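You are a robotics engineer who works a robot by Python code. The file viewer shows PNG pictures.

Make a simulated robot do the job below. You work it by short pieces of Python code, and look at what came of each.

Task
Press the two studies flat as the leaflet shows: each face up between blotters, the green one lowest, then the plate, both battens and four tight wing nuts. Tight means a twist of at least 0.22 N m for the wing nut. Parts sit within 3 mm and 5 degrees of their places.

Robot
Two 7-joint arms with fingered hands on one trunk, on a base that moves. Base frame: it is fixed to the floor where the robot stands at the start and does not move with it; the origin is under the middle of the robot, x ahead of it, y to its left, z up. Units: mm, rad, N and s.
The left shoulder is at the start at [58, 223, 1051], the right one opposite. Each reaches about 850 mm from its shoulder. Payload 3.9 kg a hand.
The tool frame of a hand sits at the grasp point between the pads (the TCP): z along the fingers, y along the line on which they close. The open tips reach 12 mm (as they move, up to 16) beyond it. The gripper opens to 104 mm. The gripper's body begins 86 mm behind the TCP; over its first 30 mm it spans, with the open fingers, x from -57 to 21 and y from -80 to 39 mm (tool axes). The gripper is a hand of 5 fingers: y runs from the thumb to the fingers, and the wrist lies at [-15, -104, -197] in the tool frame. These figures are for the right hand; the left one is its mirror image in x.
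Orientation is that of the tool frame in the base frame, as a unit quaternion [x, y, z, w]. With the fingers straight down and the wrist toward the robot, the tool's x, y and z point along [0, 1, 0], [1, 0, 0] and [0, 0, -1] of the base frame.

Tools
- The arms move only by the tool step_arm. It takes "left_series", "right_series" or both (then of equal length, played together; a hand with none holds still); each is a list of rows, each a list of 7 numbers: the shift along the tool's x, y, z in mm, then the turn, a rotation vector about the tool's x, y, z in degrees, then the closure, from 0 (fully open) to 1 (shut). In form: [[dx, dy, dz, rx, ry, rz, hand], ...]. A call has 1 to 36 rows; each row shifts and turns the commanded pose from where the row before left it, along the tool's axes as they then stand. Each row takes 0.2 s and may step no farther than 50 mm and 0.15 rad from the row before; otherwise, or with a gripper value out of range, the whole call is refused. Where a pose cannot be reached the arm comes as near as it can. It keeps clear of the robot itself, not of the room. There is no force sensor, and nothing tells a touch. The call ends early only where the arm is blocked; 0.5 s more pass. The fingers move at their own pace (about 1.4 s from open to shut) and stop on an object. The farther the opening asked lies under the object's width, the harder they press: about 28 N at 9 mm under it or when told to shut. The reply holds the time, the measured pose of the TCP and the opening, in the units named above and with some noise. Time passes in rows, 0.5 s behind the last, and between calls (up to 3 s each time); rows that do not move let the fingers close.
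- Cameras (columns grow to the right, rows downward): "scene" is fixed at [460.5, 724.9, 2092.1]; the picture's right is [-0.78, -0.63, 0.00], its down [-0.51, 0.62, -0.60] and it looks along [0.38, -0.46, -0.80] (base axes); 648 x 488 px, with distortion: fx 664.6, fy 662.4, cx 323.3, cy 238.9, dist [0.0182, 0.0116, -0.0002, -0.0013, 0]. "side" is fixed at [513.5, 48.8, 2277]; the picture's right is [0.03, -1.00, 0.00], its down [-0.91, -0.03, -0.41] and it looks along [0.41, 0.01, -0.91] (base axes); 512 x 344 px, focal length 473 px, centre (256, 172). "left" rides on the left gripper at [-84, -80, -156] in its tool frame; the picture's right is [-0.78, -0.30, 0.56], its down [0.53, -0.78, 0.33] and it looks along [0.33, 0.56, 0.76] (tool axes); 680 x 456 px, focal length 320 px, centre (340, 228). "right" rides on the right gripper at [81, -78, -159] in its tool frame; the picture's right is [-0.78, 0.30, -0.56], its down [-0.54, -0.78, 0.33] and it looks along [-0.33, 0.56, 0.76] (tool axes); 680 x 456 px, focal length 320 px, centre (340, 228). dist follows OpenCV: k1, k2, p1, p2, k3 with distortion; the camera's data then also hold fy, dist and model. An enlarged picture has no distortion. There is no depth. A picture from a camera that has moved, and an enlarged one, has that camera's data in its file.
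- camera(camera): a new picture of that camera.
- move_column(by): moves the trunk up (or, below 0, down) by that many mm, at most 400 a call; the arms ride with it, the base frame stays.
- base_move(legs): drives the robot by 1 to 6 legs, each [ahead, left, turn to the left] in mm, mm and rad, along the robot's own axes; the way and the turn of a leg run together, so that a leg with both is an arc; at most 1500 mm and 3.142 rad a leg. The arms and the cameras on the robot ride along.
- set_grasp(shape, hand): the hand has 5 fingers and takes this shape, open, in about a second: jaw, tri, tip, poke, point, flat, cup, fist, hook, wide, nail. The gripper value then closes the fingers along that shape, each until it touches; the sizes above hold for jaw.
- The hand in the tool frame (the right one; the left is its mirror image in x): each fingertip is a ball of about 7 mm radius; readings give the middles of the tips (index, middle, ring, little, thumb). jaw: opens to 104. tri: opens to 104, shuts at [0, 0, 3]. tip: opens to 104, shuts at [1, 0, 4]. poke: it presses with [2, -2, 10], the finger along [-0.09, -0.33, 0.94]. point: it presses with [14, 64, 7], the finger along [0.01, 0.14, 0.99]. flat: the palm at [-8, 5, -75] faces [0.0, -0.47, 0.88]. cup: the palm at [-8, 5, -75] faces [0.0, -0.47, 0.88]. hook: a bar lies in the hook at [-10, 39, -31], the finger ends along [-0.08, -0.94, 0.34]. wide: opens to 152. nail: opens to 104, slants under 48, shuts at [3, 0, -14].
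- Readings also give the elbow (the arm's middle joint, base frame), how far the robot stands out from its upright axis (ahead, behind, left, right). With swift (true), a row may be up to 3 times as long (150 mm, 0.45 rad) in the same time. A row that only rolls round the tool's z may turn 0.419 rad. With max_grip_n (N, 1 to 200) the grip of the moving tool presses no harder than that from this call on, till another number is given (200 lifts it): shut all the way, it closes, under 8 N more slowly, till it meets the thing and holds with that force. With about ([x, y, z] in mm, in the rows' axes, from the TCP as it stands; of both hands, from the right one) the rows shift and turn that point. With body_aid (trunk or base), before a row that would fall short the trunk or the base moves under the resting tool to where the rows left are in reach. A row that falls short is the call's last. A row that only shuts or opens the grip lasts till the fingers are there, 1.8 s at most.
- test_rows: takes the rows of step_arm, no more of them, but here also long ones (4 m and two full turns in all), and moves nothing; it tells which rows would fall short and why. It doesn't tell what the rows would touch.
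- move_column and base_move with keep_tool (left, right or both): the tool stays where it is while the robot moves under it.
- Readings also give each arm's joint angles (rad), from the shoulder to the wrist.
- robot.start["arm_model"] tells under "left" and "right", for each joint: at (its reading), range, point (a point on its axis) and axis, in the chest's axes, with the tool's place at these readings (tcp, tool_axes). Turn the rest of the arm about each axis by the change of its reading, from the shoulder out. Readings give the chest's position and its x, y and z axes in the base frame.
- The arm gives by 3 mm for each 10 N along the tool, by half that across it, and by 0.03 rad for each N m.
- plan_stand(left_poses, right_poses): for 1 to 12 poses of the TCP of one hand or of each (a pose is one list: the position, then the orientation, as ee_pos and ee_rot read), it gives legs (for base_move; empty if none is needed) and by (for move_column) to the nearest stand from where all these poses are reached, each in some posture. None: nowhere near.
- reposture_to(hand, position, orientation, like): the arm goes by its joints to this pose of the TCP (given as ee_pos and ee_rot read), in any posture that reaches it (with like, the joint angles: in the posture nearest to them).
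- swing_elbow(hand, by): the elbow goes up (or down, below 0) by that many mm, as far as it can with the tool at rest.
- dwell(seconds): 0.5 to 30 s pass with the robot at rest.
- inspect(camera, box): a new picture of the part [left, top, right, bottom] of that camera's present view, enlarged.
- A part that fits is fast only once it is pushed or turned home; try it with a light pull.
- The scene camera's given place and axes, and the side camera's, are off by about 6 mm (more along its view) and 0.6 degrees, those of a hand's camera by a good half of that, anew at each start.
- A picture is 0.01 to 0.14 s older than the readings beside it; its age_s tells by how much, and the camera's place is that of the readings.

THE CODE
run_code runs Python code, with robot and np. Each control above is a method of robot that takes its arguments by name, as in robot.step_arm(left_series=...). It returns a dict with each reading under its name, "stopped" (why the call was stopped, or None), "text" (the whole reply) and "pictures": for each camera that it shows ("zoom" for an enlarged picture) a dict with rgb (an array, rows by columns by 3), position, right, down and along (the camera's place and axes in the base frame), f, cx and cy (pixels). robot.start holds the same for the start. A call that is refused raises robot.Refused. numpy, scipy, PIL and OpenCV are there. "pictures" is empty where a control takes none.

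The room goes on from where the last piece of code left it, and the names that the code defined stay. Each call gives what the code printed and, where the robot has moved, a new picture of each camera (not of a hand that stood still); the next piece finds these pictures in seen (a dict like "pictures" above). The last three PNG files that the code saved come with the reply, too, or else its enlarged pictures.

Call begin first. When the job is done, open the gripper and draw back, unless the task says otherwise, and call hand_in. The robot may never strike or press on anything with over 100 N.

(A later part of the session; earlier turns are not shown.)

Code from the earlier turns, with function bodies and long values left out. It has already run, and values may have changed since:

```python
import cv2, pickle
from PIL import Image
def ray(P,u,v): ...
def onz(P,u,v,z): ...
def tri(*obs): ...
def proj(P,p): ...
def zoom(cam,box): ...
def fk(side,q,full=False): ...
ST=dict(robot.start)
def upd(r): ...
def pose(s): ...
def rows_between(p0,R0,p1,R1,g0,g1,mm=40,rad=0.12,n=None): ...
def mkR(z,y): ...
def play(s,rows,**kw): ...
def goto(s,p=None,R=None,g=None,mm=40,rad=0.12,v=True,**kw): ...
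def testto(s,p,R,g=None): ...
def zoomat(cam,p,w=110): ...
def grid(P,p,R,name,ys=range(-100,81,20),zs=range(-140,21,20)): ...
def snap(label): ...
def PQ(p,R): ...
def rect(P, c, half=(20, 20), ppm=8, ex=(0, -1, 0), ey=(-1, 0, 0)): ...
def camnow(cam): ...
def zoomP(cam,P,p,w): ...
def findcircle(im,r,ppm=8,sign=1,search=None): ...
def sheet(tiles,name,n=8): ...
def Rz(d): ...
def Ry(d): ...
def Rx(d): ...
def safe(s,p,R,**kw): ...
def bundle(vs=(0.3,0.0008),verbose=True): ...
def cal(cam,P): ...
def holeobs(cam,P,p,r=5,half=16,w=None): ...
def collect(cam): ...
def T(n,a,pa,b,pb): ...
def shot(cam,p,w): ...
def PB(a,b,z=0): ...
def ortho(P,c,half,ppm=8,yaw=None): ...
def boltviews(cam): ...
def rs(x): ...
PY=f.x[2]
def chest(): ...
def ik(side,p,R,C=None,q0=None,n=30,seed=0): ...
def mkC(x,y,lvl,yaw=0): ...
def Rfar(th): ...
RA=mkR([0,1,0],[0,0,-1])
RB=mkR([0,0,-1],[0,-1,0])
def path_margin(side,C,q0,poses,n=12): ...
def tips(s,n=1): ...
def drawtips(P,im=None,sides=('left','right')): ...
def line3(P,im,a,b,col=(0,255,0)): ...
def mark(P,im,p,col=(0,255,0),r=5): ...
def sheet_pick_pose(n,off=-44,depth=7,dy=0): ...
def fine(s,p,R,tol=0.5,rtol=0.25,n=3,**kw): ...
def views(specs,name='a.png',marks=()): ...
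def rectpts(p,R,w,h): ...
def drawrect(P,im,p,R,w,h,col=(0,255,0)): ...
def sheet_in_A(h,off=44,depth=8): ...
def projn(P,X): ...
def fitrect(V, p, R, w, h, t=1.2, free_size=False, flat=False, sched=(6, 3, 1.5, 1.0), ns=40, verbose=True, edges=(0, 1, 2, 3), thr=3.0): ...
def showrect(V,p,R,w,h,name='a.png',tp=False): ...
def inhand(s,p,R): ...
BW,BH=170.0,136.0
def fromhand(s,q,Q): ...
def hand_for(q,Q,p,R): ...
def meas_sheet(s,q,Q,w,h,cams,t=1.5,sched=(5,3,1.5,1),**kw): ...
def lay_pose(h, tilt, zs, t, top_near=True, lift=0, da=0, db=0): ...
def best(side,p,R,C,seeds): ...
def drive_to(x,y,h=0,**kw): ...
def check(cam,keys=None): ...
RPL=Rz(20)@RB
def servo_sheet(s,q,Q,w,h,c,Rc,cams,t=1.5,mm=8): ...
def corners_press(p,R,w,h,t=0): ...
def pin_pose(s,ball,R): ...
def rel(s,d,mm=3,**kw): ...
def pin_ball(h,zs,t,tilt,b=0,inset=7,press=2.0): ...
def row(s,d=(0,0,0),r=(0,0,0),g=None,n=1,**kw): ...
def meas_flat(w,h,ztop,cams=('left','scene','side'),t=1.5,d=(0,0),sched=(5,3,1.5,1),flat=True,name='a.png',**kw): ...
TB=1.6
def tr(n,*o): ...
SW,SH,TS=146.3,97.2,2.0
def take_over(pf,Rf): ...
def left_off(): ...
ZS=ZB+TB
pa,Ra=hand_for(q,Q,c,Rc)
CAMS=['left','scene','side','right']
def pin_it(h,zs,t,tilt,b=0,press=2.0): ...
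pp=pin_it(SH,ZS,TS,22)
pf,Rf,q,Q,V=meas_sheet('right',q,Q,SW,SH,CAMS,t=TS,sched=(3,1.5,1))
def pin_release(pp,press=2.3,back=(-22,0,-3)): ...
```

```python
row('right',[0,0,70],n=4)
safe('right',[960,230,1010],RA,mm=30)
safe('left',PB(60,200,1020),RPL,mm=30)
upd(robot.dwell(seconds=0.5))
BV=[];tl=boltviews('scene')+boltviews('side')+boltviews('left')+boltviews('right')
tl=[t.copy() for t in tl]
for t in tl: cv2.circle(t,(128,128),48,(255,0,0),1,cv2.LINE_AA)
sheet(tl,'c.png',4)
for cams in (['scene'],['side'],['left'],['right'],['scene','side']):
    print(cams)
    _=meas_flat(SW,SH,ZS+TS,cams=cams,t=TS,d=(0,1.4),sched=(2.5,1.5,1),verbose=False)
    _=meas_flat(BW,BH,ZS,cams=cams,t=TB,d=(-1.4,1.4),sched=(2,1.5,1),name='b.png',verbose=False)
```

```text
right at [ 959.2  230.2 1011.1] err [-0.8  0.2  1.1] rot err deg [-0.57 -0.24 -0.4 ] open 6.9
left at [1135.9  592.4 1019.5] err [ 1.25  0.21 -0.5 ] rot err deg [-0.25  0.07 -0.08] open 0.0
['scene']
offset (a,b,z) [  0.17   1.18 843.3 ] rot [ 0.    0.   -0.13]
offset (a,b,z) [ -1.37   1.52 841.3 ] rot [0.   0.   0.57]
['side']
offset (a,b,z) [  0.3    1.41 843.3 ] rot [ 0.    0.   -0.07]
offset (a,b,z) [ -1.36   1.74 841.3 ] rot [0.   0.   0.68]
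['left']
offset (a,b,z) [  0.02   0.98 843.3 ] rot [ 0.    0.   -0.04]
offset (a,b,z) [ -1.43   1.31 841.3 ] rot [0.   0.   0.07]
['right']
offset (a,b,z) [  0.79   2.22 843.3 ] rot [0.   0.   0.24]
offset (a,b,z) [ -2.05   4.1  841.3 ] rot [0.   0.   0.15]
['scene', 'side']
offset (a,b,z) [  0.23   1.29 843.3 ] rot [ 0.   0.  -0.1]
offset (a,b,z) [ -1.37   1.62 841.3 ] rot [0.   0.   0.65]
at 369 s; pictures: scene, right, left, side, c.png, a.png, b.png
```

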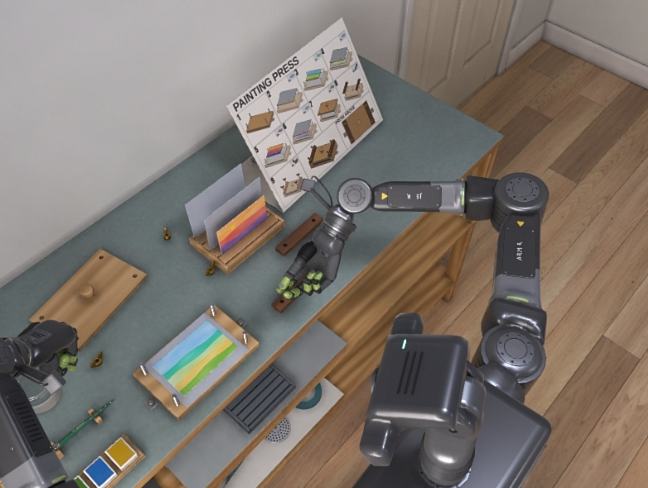

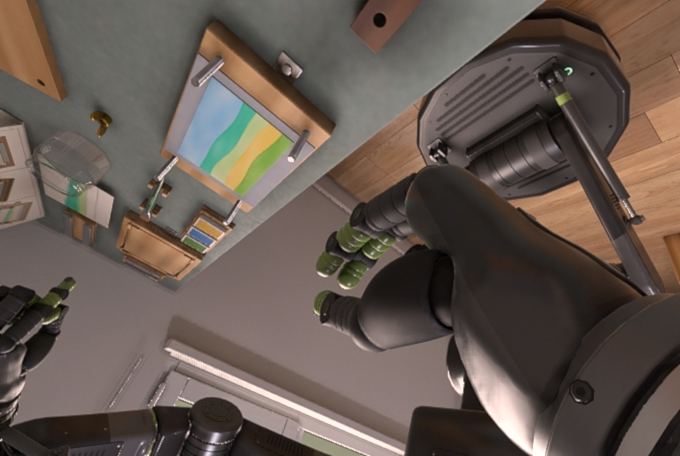

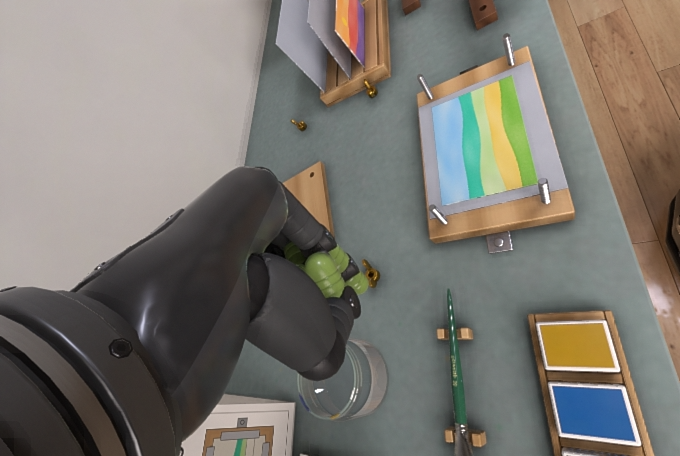

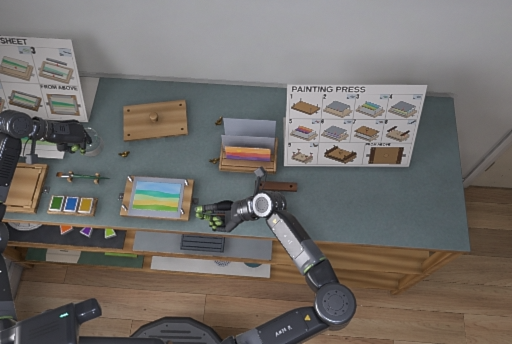

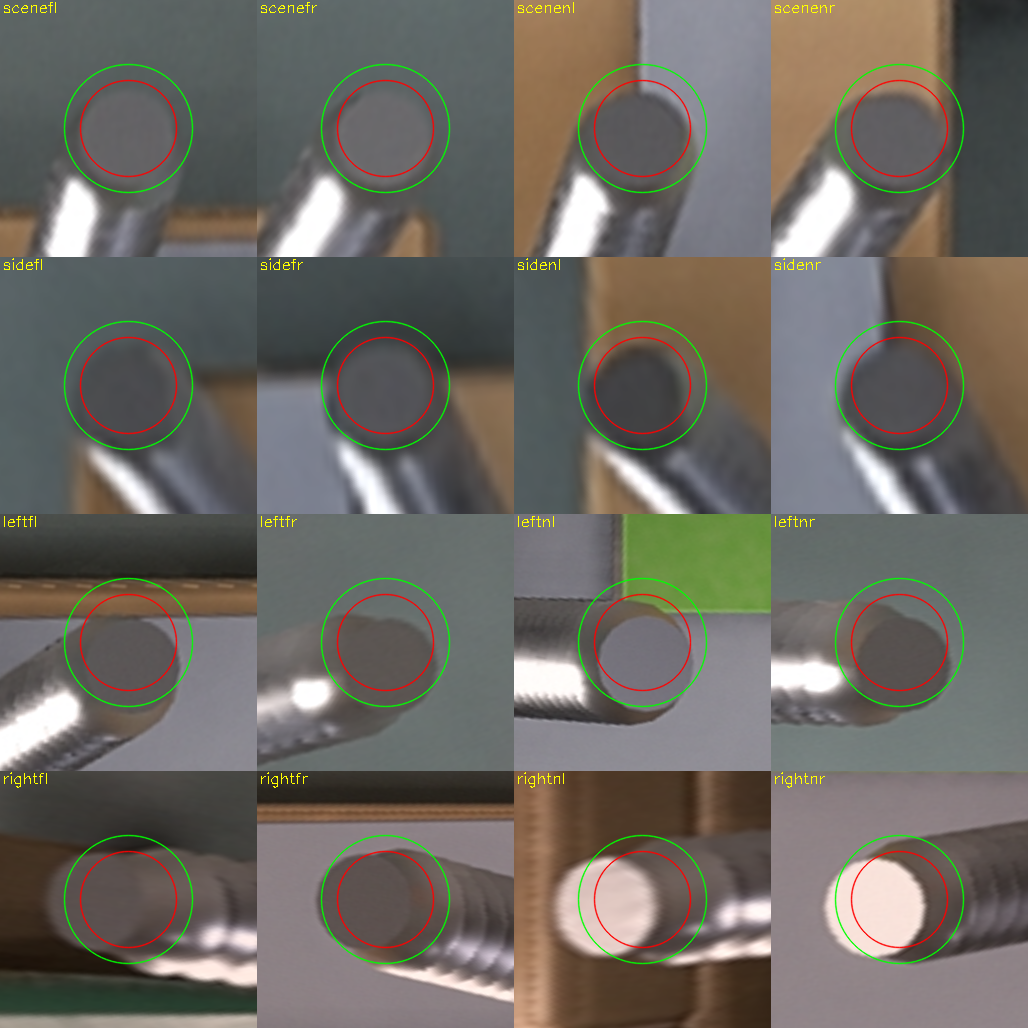

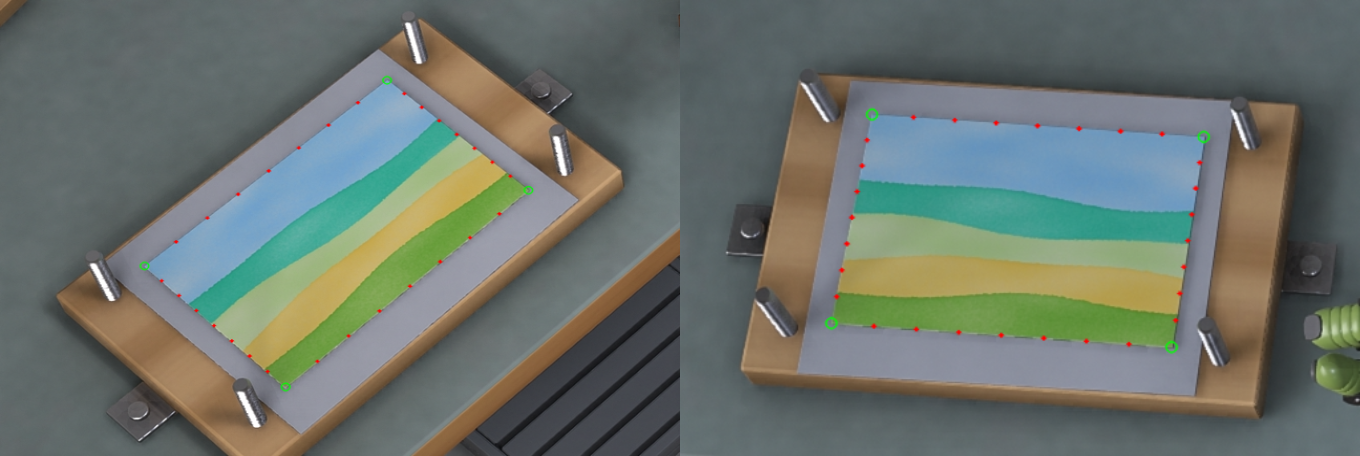

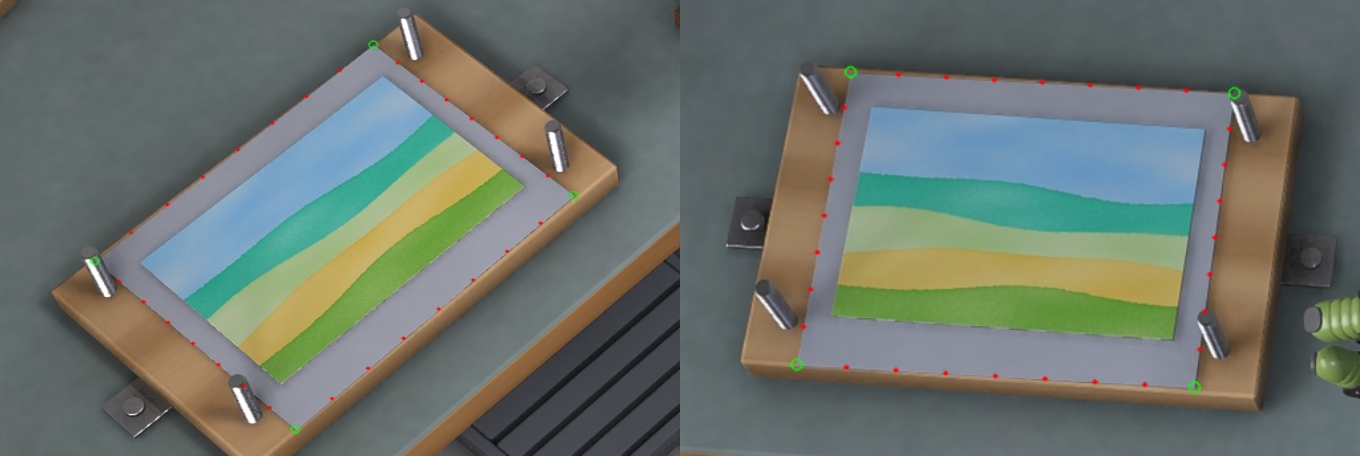

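```python
PC=PB(-0.4,0.1)[:2].copy()
def stack_off(ztop_study=None,ztop_blot=None,ds=(0,0),db=(0,0),cams=('scene','side')):
    out=[]
    if ztop_study: p,R,V=meas_flat(SW,SH,ztop_study,cams=cams,t=TS,d=ds,sched=(3,2,1.5,1),verbose=False);out.append((Rz(PY).T@(p-PB(0,0,0)))[:2])
    if ztop_blot: p,R,V=meas_flat(BW,BH,ztop_blot,cams=cams,t=TB,d=db,sched=(2,1.5,1),name='b.png',verbose=False);out.append((Rz(PY).T@(p-PB(0,0,0)))[:2])
    return out
pt=pin_pose('left',PB(0,0,ZS+TS+8.7),RPL)
goto('left',pt+[0,0,40],RPL,mm=25);goto('left',pt+[0,0,4],RPL,mm=10)
o=stack_off(ZS+TS,ZS,(0.6,1.2),(-1,1.5))
row('left',[0,0,pt[2]-0.8-pose('left')[0][2]],n=3);print('touch',Rz(PY).T@(pose('left')[0]-pt))
o=stack_off(ZS+TS,ZS,*o)
row('left',Rz(PY)@[0,-1.5,0],n=2);print('drag',Rz(PY).T@(pose('left')[0]-pt))
o=stack_off(ZS+TS,ZS,*o)
row('left',[0,0,6],n=2);print('up',Rz(PY).T@(pose('left')[0]-pt))
o=stack_off(ZS+TS,ZS,*o)
```

```text
left at [1065.   395.6  893.4] err [-1.66 -0.57 -1.6 ] rot err deg [-0.13  0.09  0.39] open 0.0
left at [1067.1  397.   859.4] err [0.44 0.83 0.4 ] rot err deg [ 0.25 -0.07 -0.08] open 0.0
offset (a,b,z) [  1.43   1.19 843.3 ] rot [ 0.    0.   -0.14]
offset (a,b,z) [ -1.01   1.57 841.3 ] rot [0.   0.   0.71]
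touch [-0.07  0.33  0.7 ]
offset (a,b,z) [  1.44   1.16 843.3 ] rot [ 0.    0.   -0.18]
offset (a,b,z) [ -1.     1.56 841.3 ] rot [0.   0.   0.73]
drag [ 1.16 -0.41  0.5 ]
offset (a,b,z) [  1.43   1.17 843.3 ] rot [ 0.    0.   -0.15]
offset (a,b,z) [ -1.01   1.58 841.3 ] rot [0.   0.   0.73]
up [ 2.05 -2.17  7.1 ]
offset (a,b,z) [  1.45   1.17 843.3 ] rot [ 0.    0.   -0.14]
offset (a,b,z) [ -1.01   1.56 841.3 ] rot [0.   0.   0.71]
at 375 s; pictures: scene, right, left, side, a.png, b.png
```

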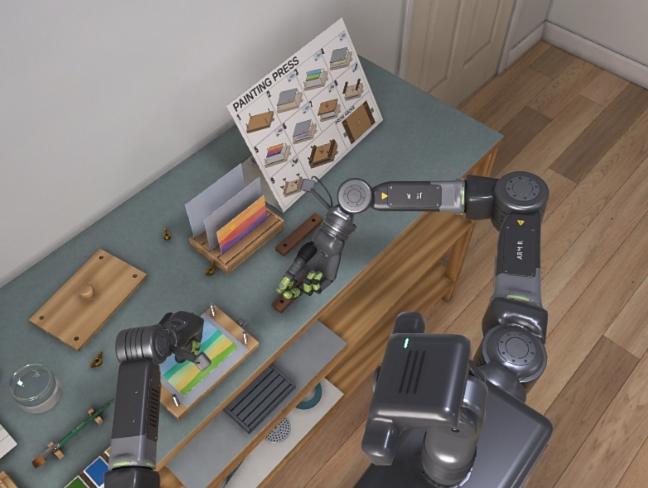

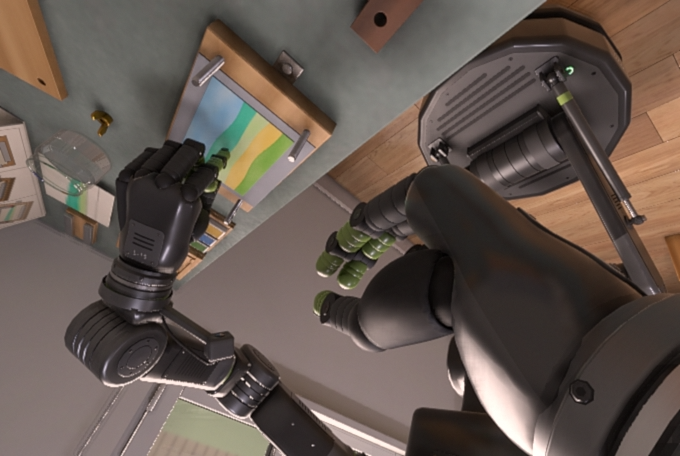

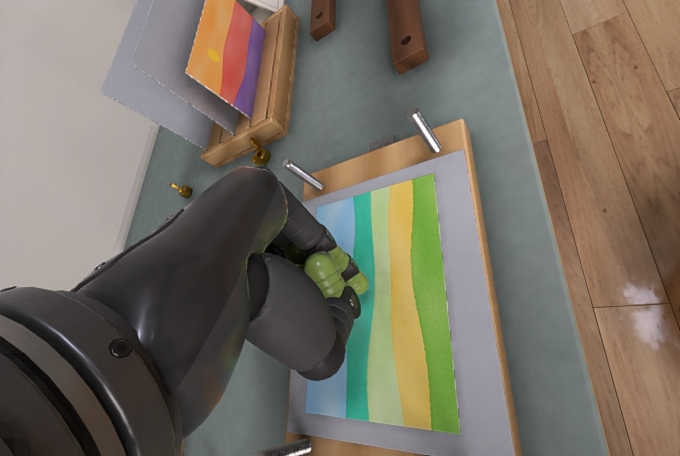

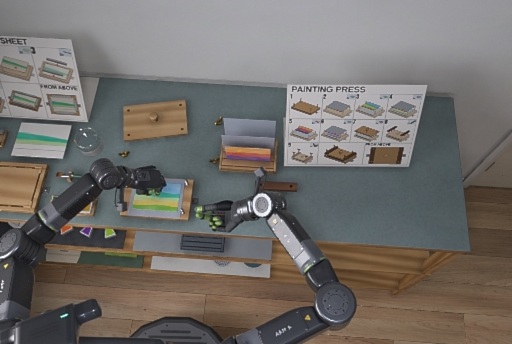

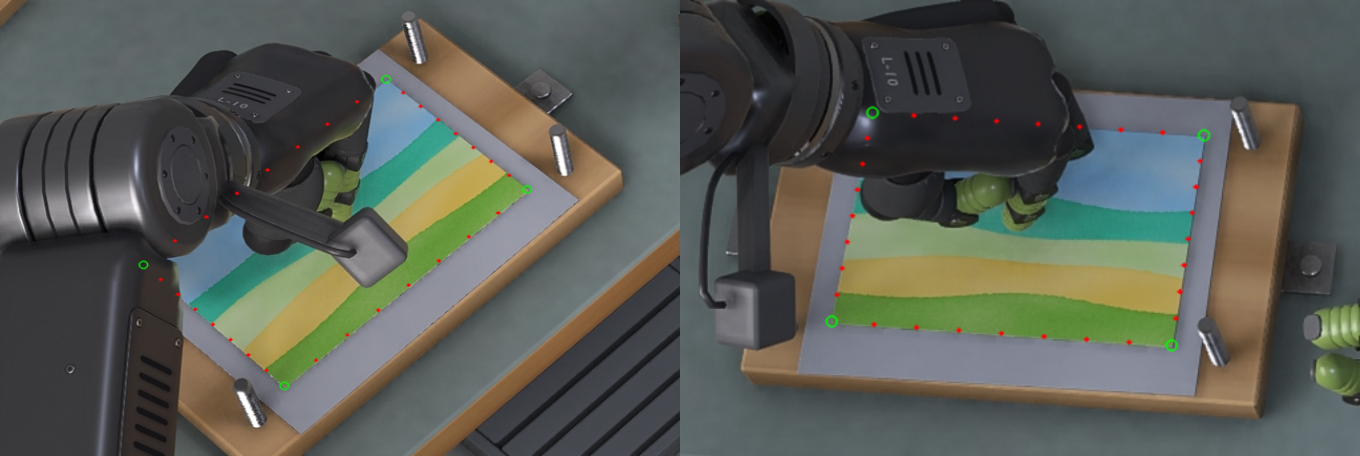

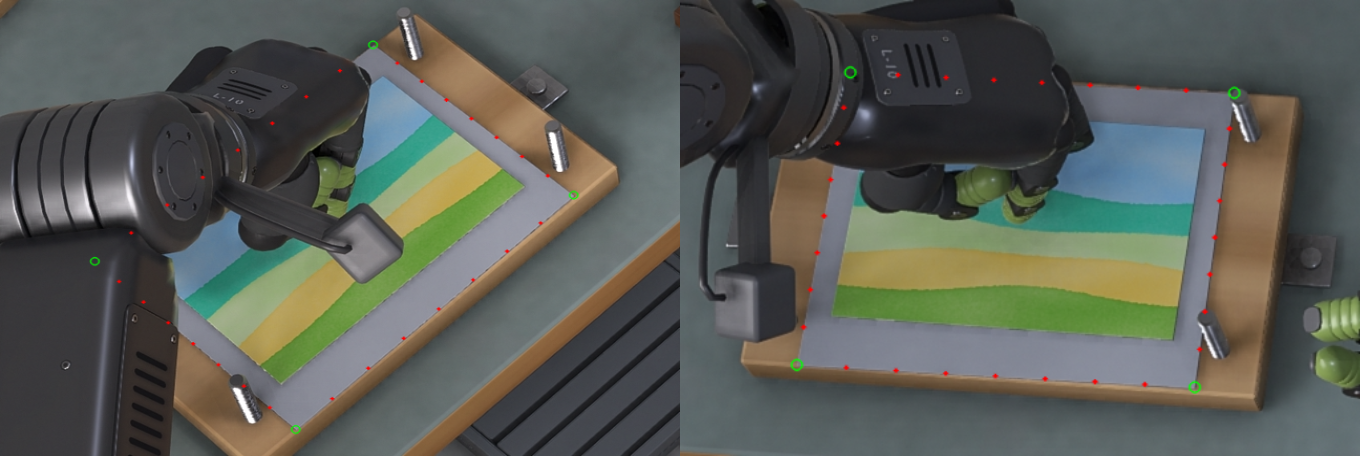

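```python
safe('left',PB(95,-75,985),RPL,mm=30)
upd(robot.dwell(seconds=0.5));print(camnow('left')['position'])
safe('left',PB(130,95,960),Rz(20)@Rx(-22)@RB,mm=30)
upd(robot.dwell(seconds=0.5));print(camnow('left')['position'])
for cams in (['scene'],['side'],['left']):
    _=meas_flat(SW,SH,ZS+TS,cams=cams,t=0,d=(1,1.2),sched=(2.5,1.5,1),free_size=True)
ims=[]
for cam,w in (('left',330),('scene',130),('side',86)):
    a=shot(cam,PB(0,0,ZS+TS),w);im=ortho(a,PB(0,0,ZS+TS),(115,75),5.5).copy()
    for aa in(-48.6,48.6): cv2.line(im,(0,int(round((75+aa)*5.5))),(im.shape[1],int(round((75+aa)*5.5))),(255,0,0),1)
    for bb in(-73.15,73.15): cv2.line(im,(int(round((115+bb)*5.5)),0),(int(round((115+bb)*5.5)),im.shape[0]),(255,0,0),1)
    ims.append(im)
Image.fromarray(ims[0]).save('a.png');Image.fromarray(ims[2]).save('b.png')
```

```text
left at [1154.6  316.8  983.8] err [-1.54  0.85 -1.2 ] rot err deg [-0.15  0.21 -0.3 ] open 0.0
[1049.6  363.5 1140.2]
left at [1198.8  484.7  959.7] err [-0.38  0.61 -0.3 ] rot err deg [-0.26  0.    0.17] open 0.0
[1073.9  581.7 1074.5]
fit [1065.46  396.62  843.3 ] size 146.9 97.1 inliers [[40, 40, 38, 40]] med 0.04
offset (a,b,z) [  0.58   1.26 843.3 ] rot [ 0.   0.  -0.1]
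fit [1065.51  396.47  843.3 ] size 146.8 97.2 inliers [[40, 40, 38, 39]] med 0.06
offset (a,b,z) [  0.65   1.11 843.3 ] rot [ 0.    0.   -0.09]
fit [1065.44  397.57  843.3 ] size 146.3 96.5 inliers [[40, 25, 4, 40]] med 0.07
offset (a,b,z) [  0.52   2.21 843.3 ] rot [ 0.    0.   -0.23]
at 380 s; pictures: scene, left, side, a.png, b.png
```

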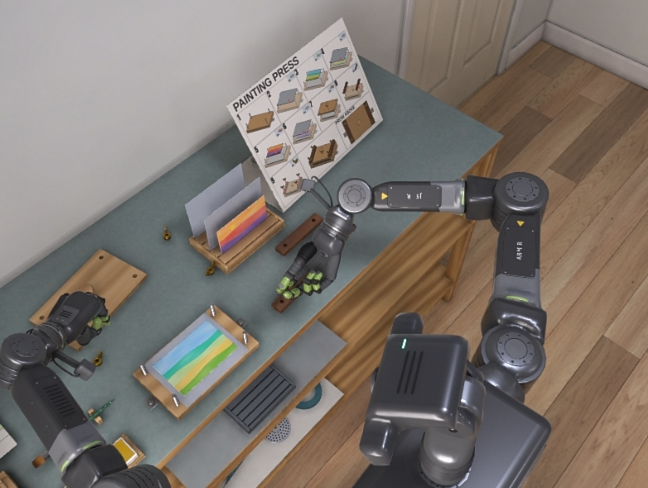

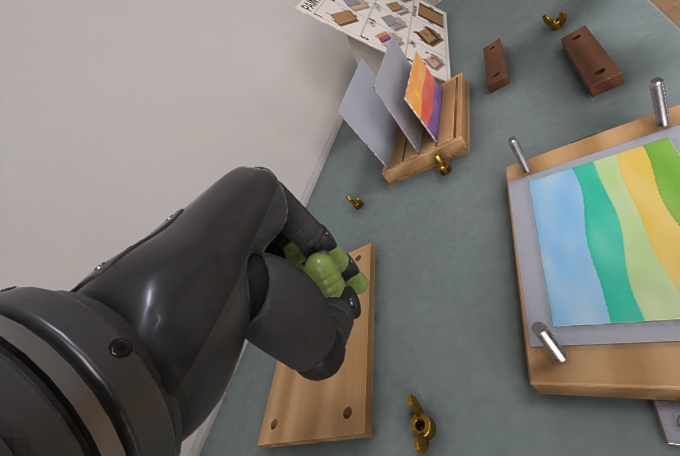

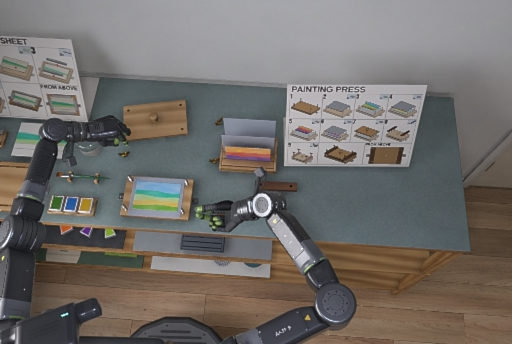

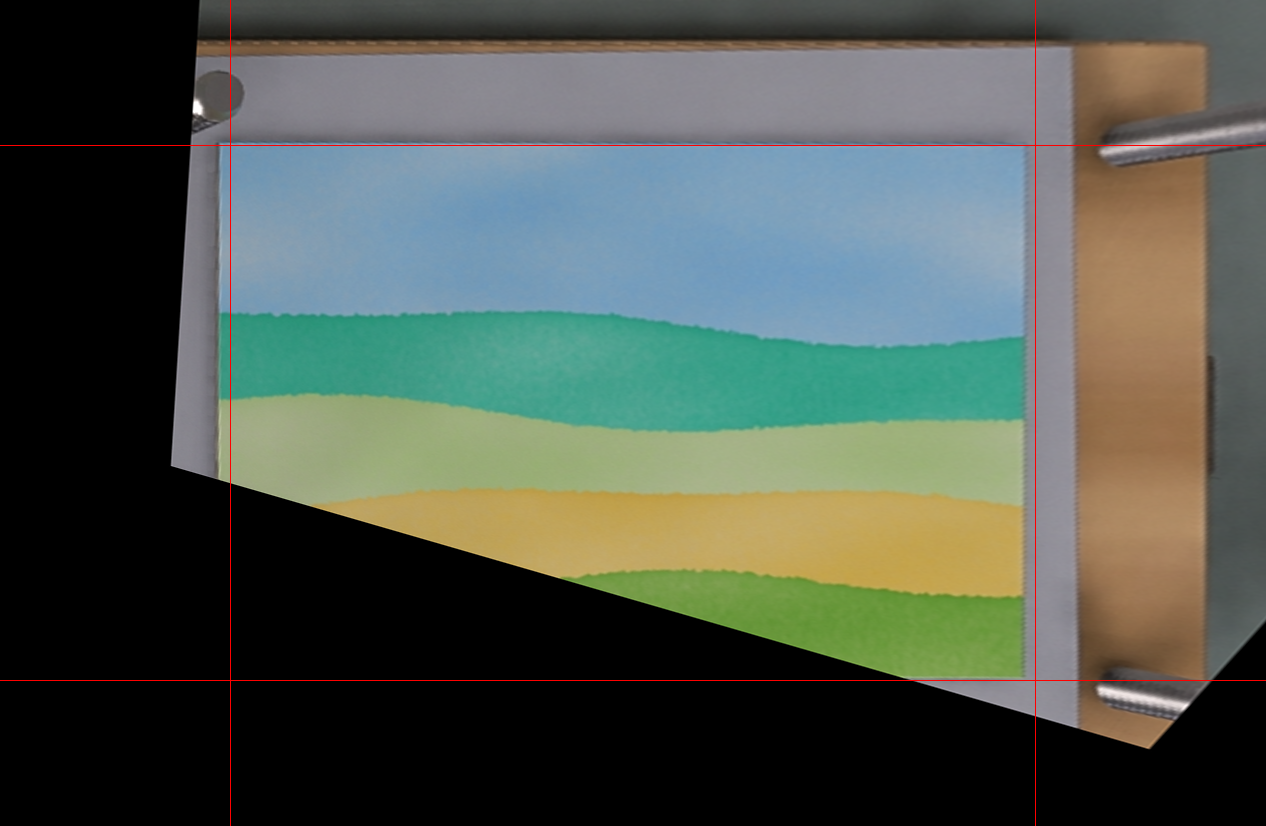

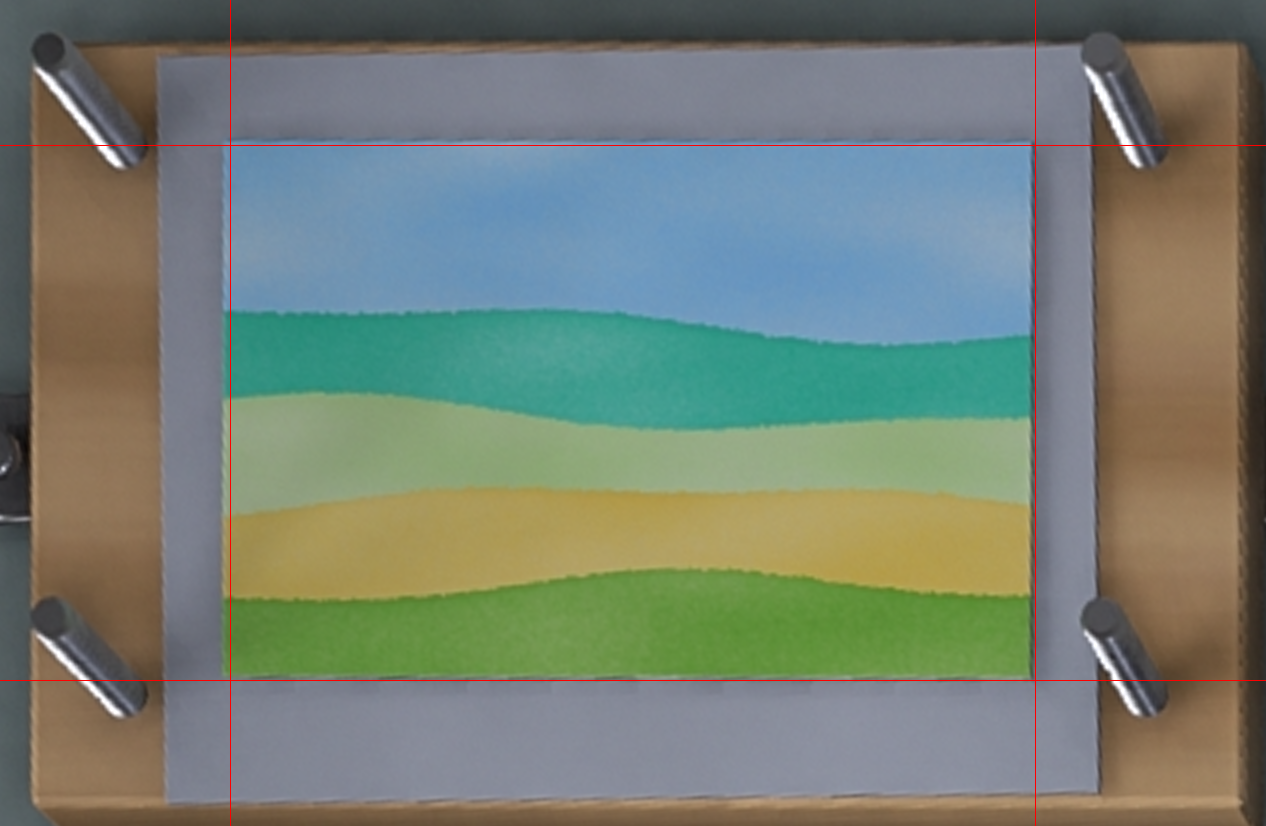

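```python
SW,SH=146.9,97.1
def stack_off(ztop_study=None,ztop_blot=None,ds=(0,0),db=(0,0),cams=('scene','side')):
    out=[]
    if ztop_study: p,R,V=meas_flat(SW,SH,ztop_study,cams=cams,t=0,d=ds,sched=(3,2,1.5,1),verbose=False);out.append((Rz(PY).T@(p-PB(0,0,0)))[:2])
    if ztop_blot: p,R,V=meas_flat(BW,BH,ztop_blot,cams=cams,t=TB,d=db,sched=(2,1.5,1),name='b.png',verbose=False);out.append((Rz(PY).T@(p-PB(0,0,0)))[:2])
    return out
goto('left',pt+[0,0,60],RPL,mm=25);goto('left',pt+[0,0,4],RPL,mm=10)
o=[(0.6,1.2),(-1,1.6)]
row('left',[0,0,pt[2]-2.2-pose('left')[0][2]],n=3);print('touch',Rz(PY).T@(pose('left')[0]-pt),ST['left_fingertips'][0])
o=stack_off(ZS+TS,ZS,*o)
for i in range(2):
    if o[0][1]<0.4: break
    row('left',Rz(PY)@[0,-min(o[0][1],1.5),0],n=2);print('drag',Rz(PY).T@(pose('left')[0]-pt))
    o=stack_off(ZS+TS,ZS,*o)
row('left',[0,0,8],n=1);print('up',Rz(PY).T@(pose('left')[0]-pt))
o=stack_off(ZS+TS,ZS,*o)
```

```text
left at [1065.8  395.9  913.8] err [-0.86 -0.27 -1.2 ] rot err deg [0.11 0.02 0.51] open 0.0
left at [1067.2  395.6  859.9] err [ 0.54 -0.57  0.9 ] rot err deg [ 0.09  0.13 -0.19] open 0.0
touch [ 1.28  1.4  -1.8 ] [-1.9, -0.5, 2.7]
offset (a,b,z) [  0.64   1.22 843.3 ] rot [ 0.    0.   -0.06]
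offset (a,b,z) [ -0.99   1.57 841.3 ] rot [0.  0.  0.7]
drag [ 0.22 -1.66 -1.6 ]
offset (a,b,z) [  0.52   0.74 843.3 ] rot [ 0.   0.  -0.1]
offset (a,b,z) [ -1.     1.45 841.3 ] rot [0.   0.   0.71]
drag [ 0.02 -1.67 -1.4 ]
offset (a,b,z) [  0.56   0.65 843.3 ] rot [ 0.    0.   -0.09]
offset (a,b,z) [ -0.96   1.42 841.3 ] rot [0.   0.   0.71]
up [-0.13 -0.67  6.1 ]
offset (a,b,z) [  1.04  -0.17 843.3 ] rot [ 0.    0.   -0.09]
offset (a,b,z) [ -0.99   1.44 841.3 ] rot [0.   0.   0.72]
at 386 s; pictures: scene, left, side, a.png, b.png
```

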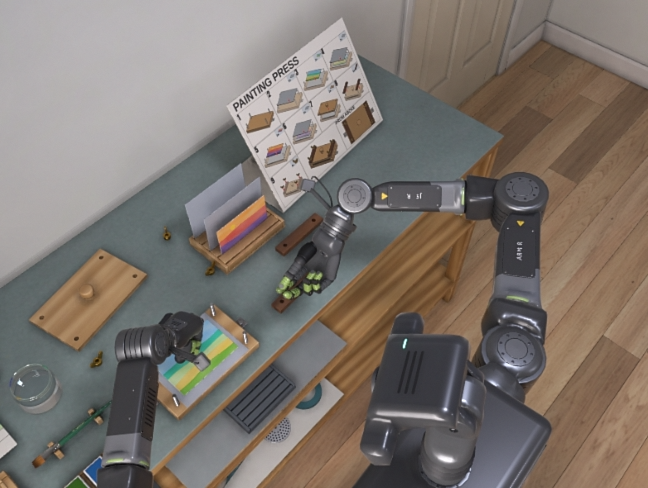

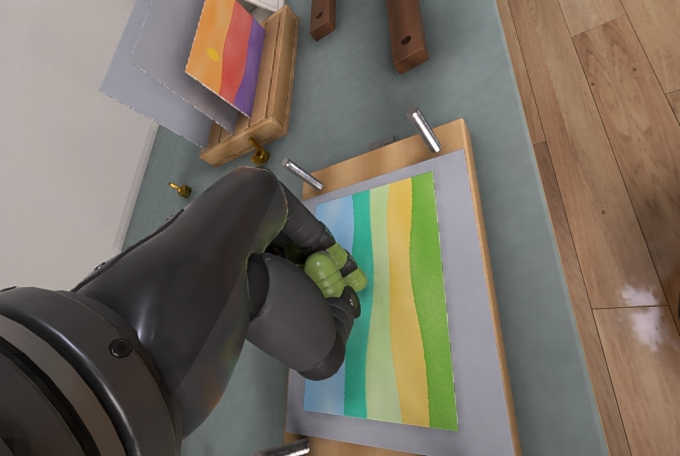

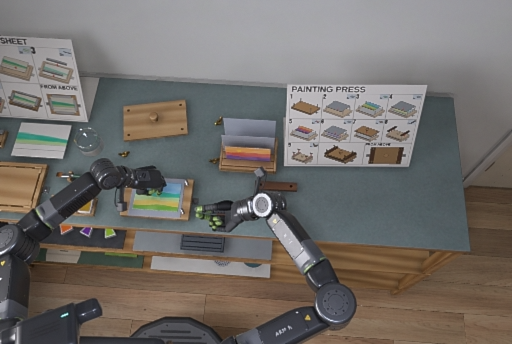

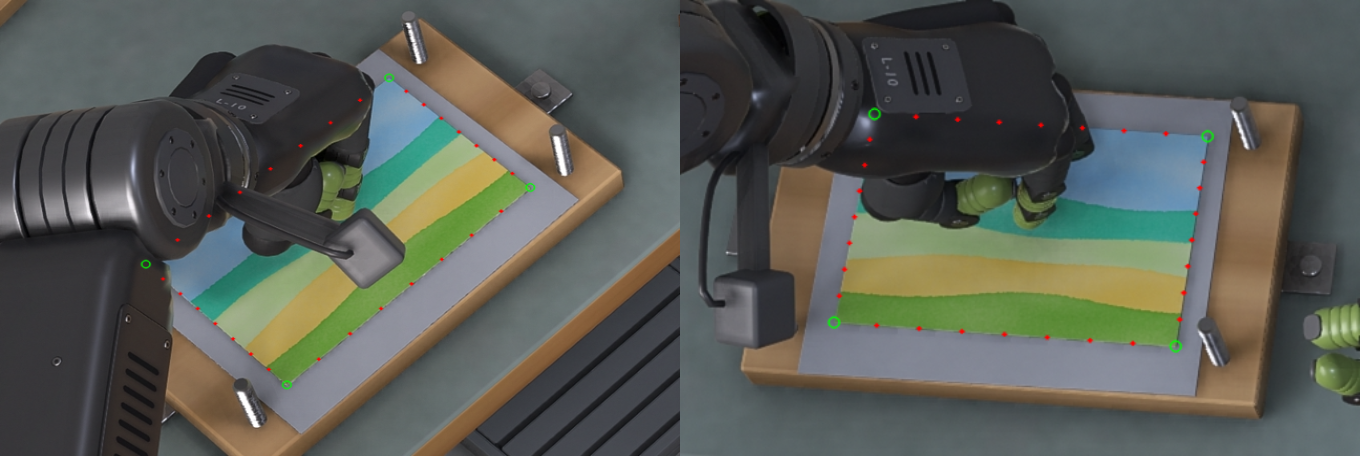

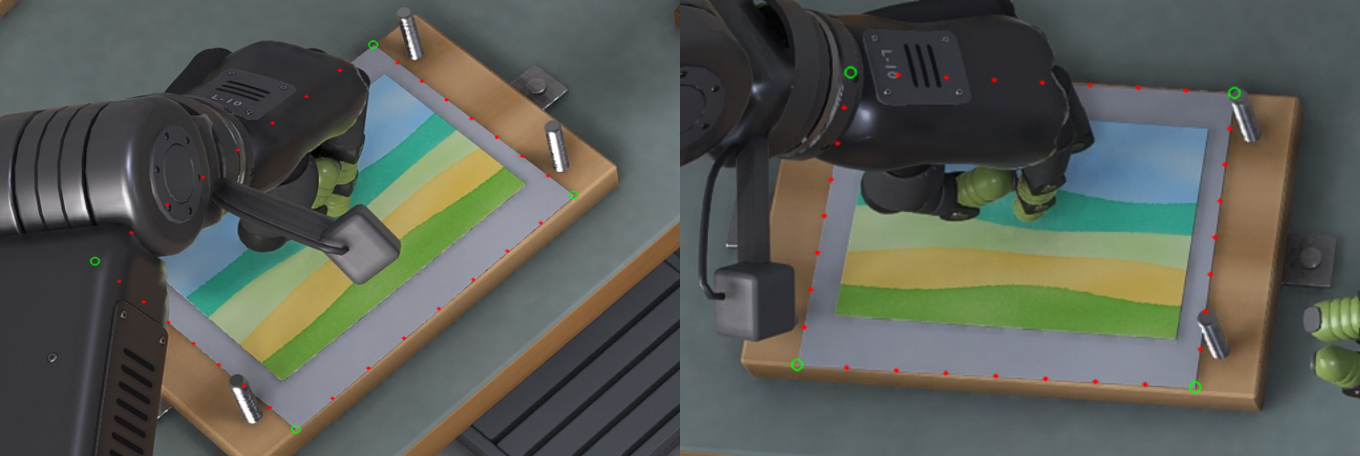

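```python
def drag(at,ztop,meas,goal=(0,0),tol=0.45,press=2.0,n=4):
    pt=pin_pose('left',PB(*at,ztop+8.7),RPL)
    p,_=pose('left')
    if np.linalg.norm((p-pt)[:2])>6: goto('left',[p[0],p[1],max(p[2],pt[2]+12)],RPL,v=False);goto('left',pt+[0,0,12],RPL,mm=20,v=False)
    goto('left',pt+[0,0,4],RPL,mm=8,v=False)
    row('left',[0,0,pt[2]-press-pose('left')[0][2]],n=3)
    for i in range(n):
        e=np.array(goal)-meas();print('  err',-e,'hand z',round(pose('left')[0][2]-pt[2],1))
        if np.linalg.norm(e)<tol: break
        e*=min(1,2/np.linalg.norm(e));row('left',Rz(PY)@[*e,0],n=2)
    row('left',[0,0,10],n=1);print('  after',meas())
import io,contextlib
def quiet(f,*a,**k):
    with contextlib.redirect_stdout(io.StringIO()): return f(*a,**k)
cur={'s':np.array([1.0,-0.2]),'b':np.array([-1,1.4])}
def mB(z=None):
    cur['b']=quiet(stack_off,None,z or ZS,db=cur['b'])[0];return cur['b']
def mS(z=None):
    cur['s']=quiet(stack_off,z or ZS+TS,None,ds=cur['s'])[0];return cur['s']
drag((-59,0),ZS,mB)
print('study',mS())
```

```text
err [-1.21  1.46] hand z -1.0
  err [-0.99  1.5 ] hand z -1.8
  err [-0.94  1.39] hand z -2.1
  err [-0.89  1.36] hand z -0.5
  after [-0.85  1.28]
study [ 1.23 -0.39]
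at 394 s; pictures: scene, left, side, b.png, a.png
```

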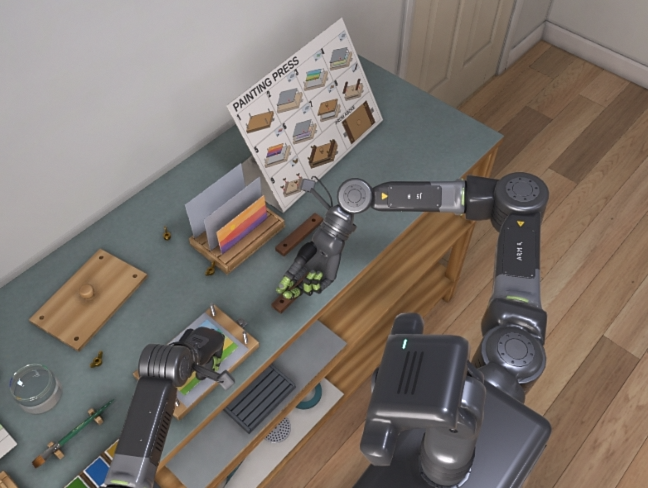

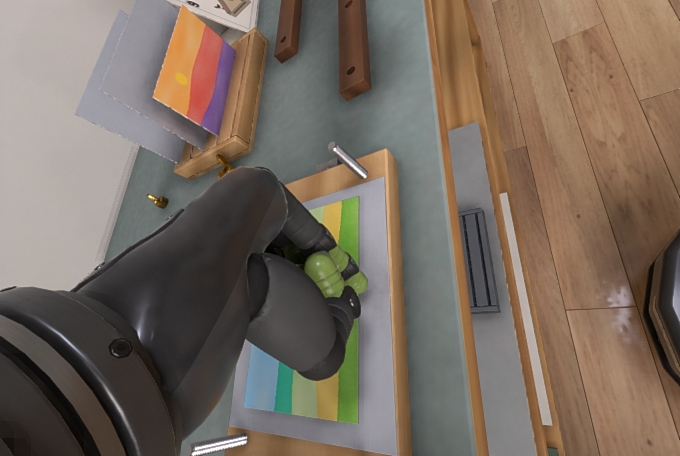

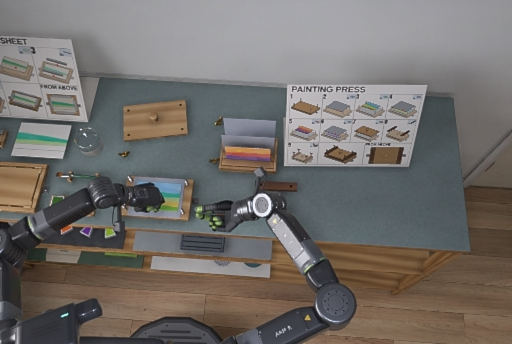

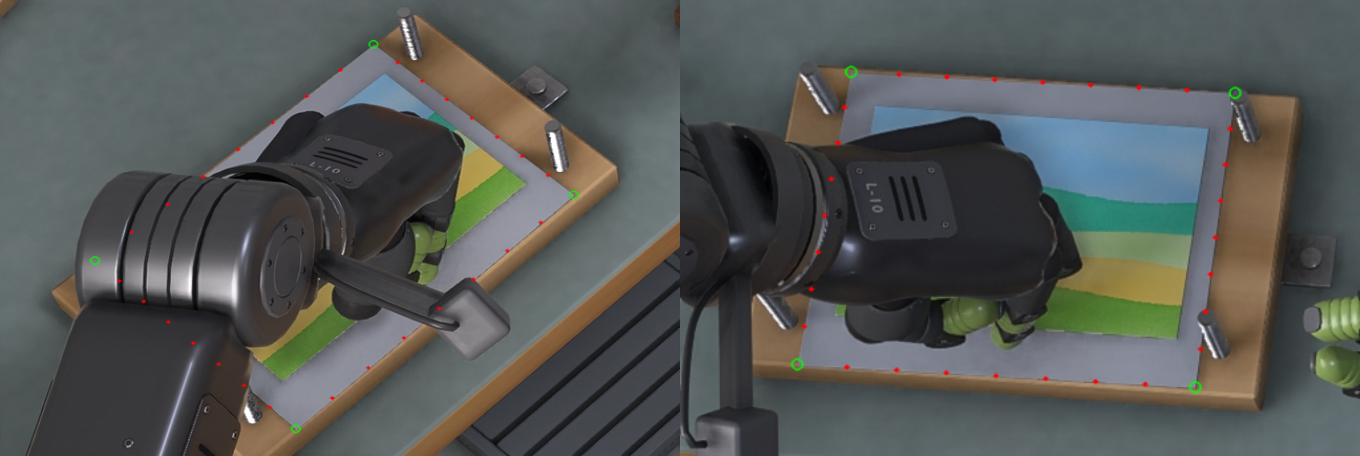

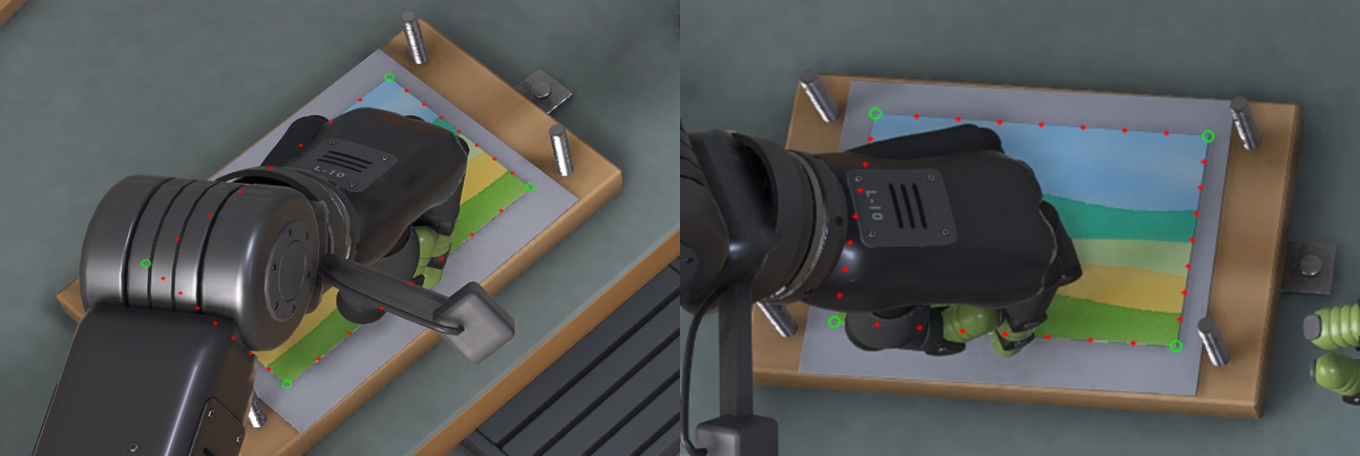

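```python
drag((-60,2),ZS,mB,press=3.5,n=3,tol=0.6)
print('study',mS())
drag((0,0),ZS+TS,mS,press=2.4,n=3,tol=0.5)
print('blotter',mB())
```

```text
err [-0.93  1.39] hand z -0.3
  err [-0.94  1.32] hand z -2.3
  err [-0.81  1.19] hand z -1.3
  after [-0.76  1.06]
study [ 1.41 -0.54]
  err [ 1.12 -0.57] hand z -0.8
  err [ 0.48 -0.11] hand z -1.3
  after [ 1.11 -0.88]
blotter [-0.79  1.07]
at 405 s; pictures: scene, left, side, a.png, b.png
```

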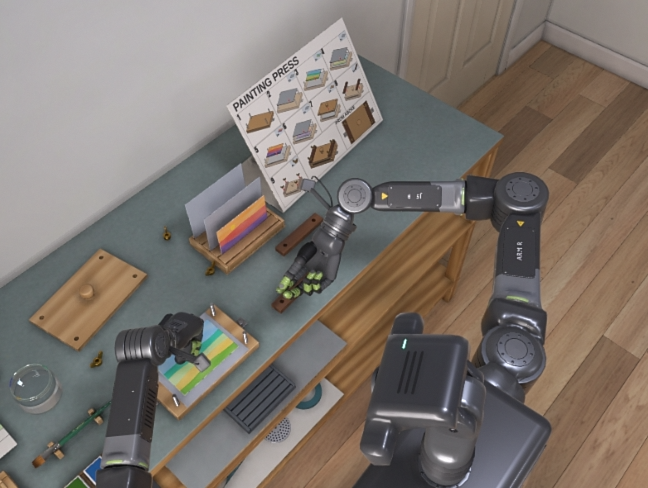

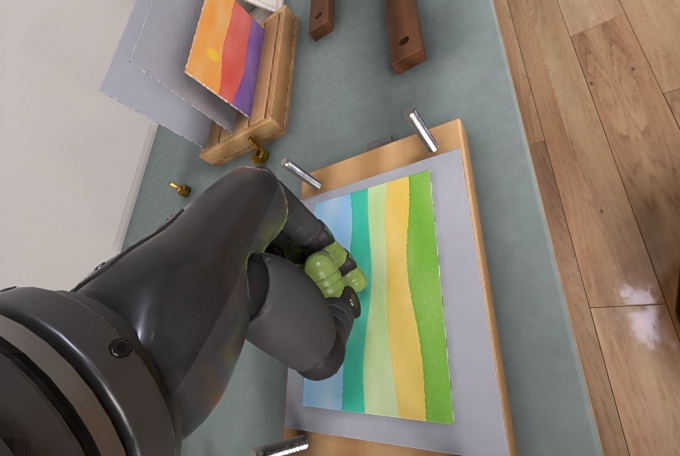

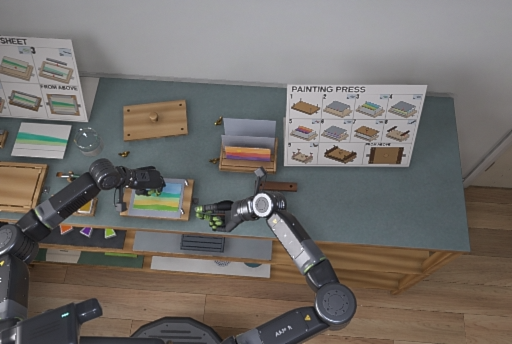

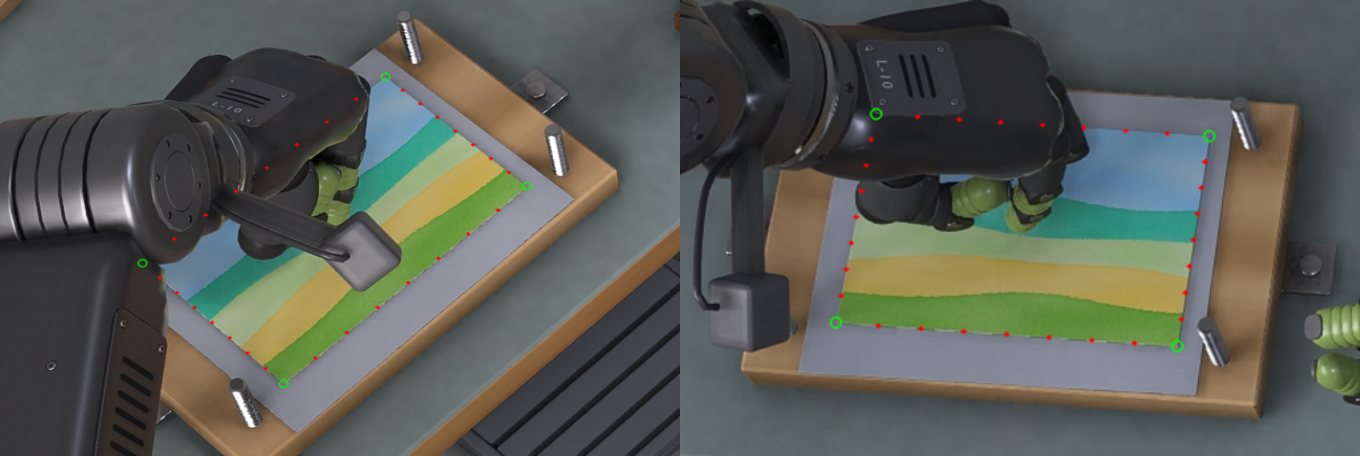

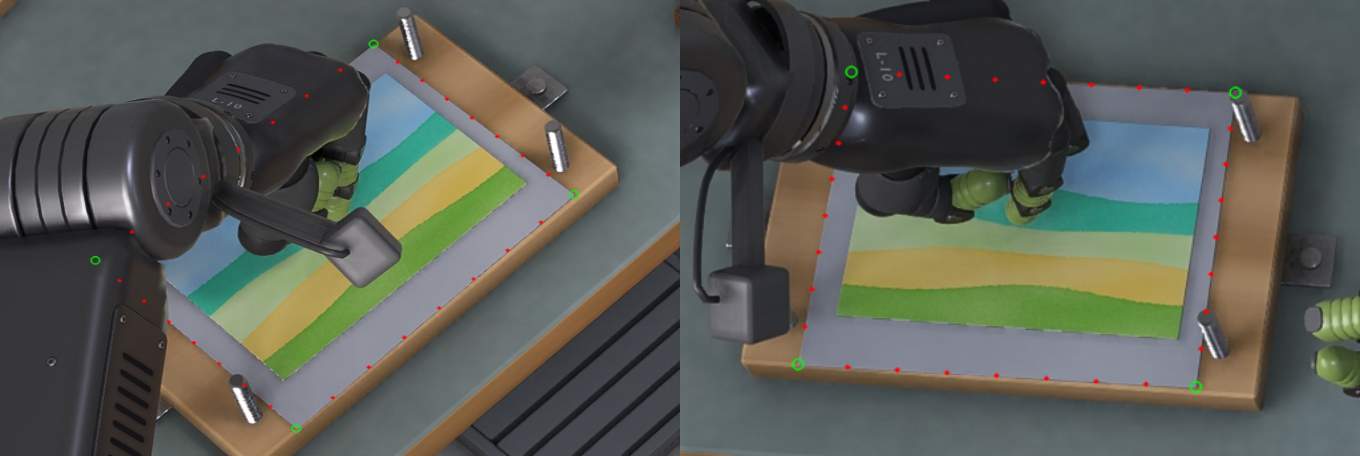

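```python
drag((0,0),ZS+TS,mS,goal=(-0.6,0.8),press=2.4,n=5,tol=0.4)
print('blotter',mB())
row('left',[0,0,100],n=4)
safe('left',[1040,600,1090],RPL)
print('study',mS(),'blotter',mB())
```

```text
err [ 1.52 -1.78] hand z -1.9
  err [ 1.53 -1.8 ] hand z -0.5
  err [ 1.48 -1.74] hand z -0.4
  err [ 0.29 -0.03] hand z -1.6
  after [-1.29  2.2 ]
blotter [-0.87  1.09]
left at [1041.4  599.  1091. ] err [ 1.4 -1.   1. ] rot err deg [ 0.    0.   -0.08] open 0.0
study [-1.28  2.19] blotter [-0.81  1.04]
at 414 s; pictures: scene, right, left, side, a.png, b.png
```

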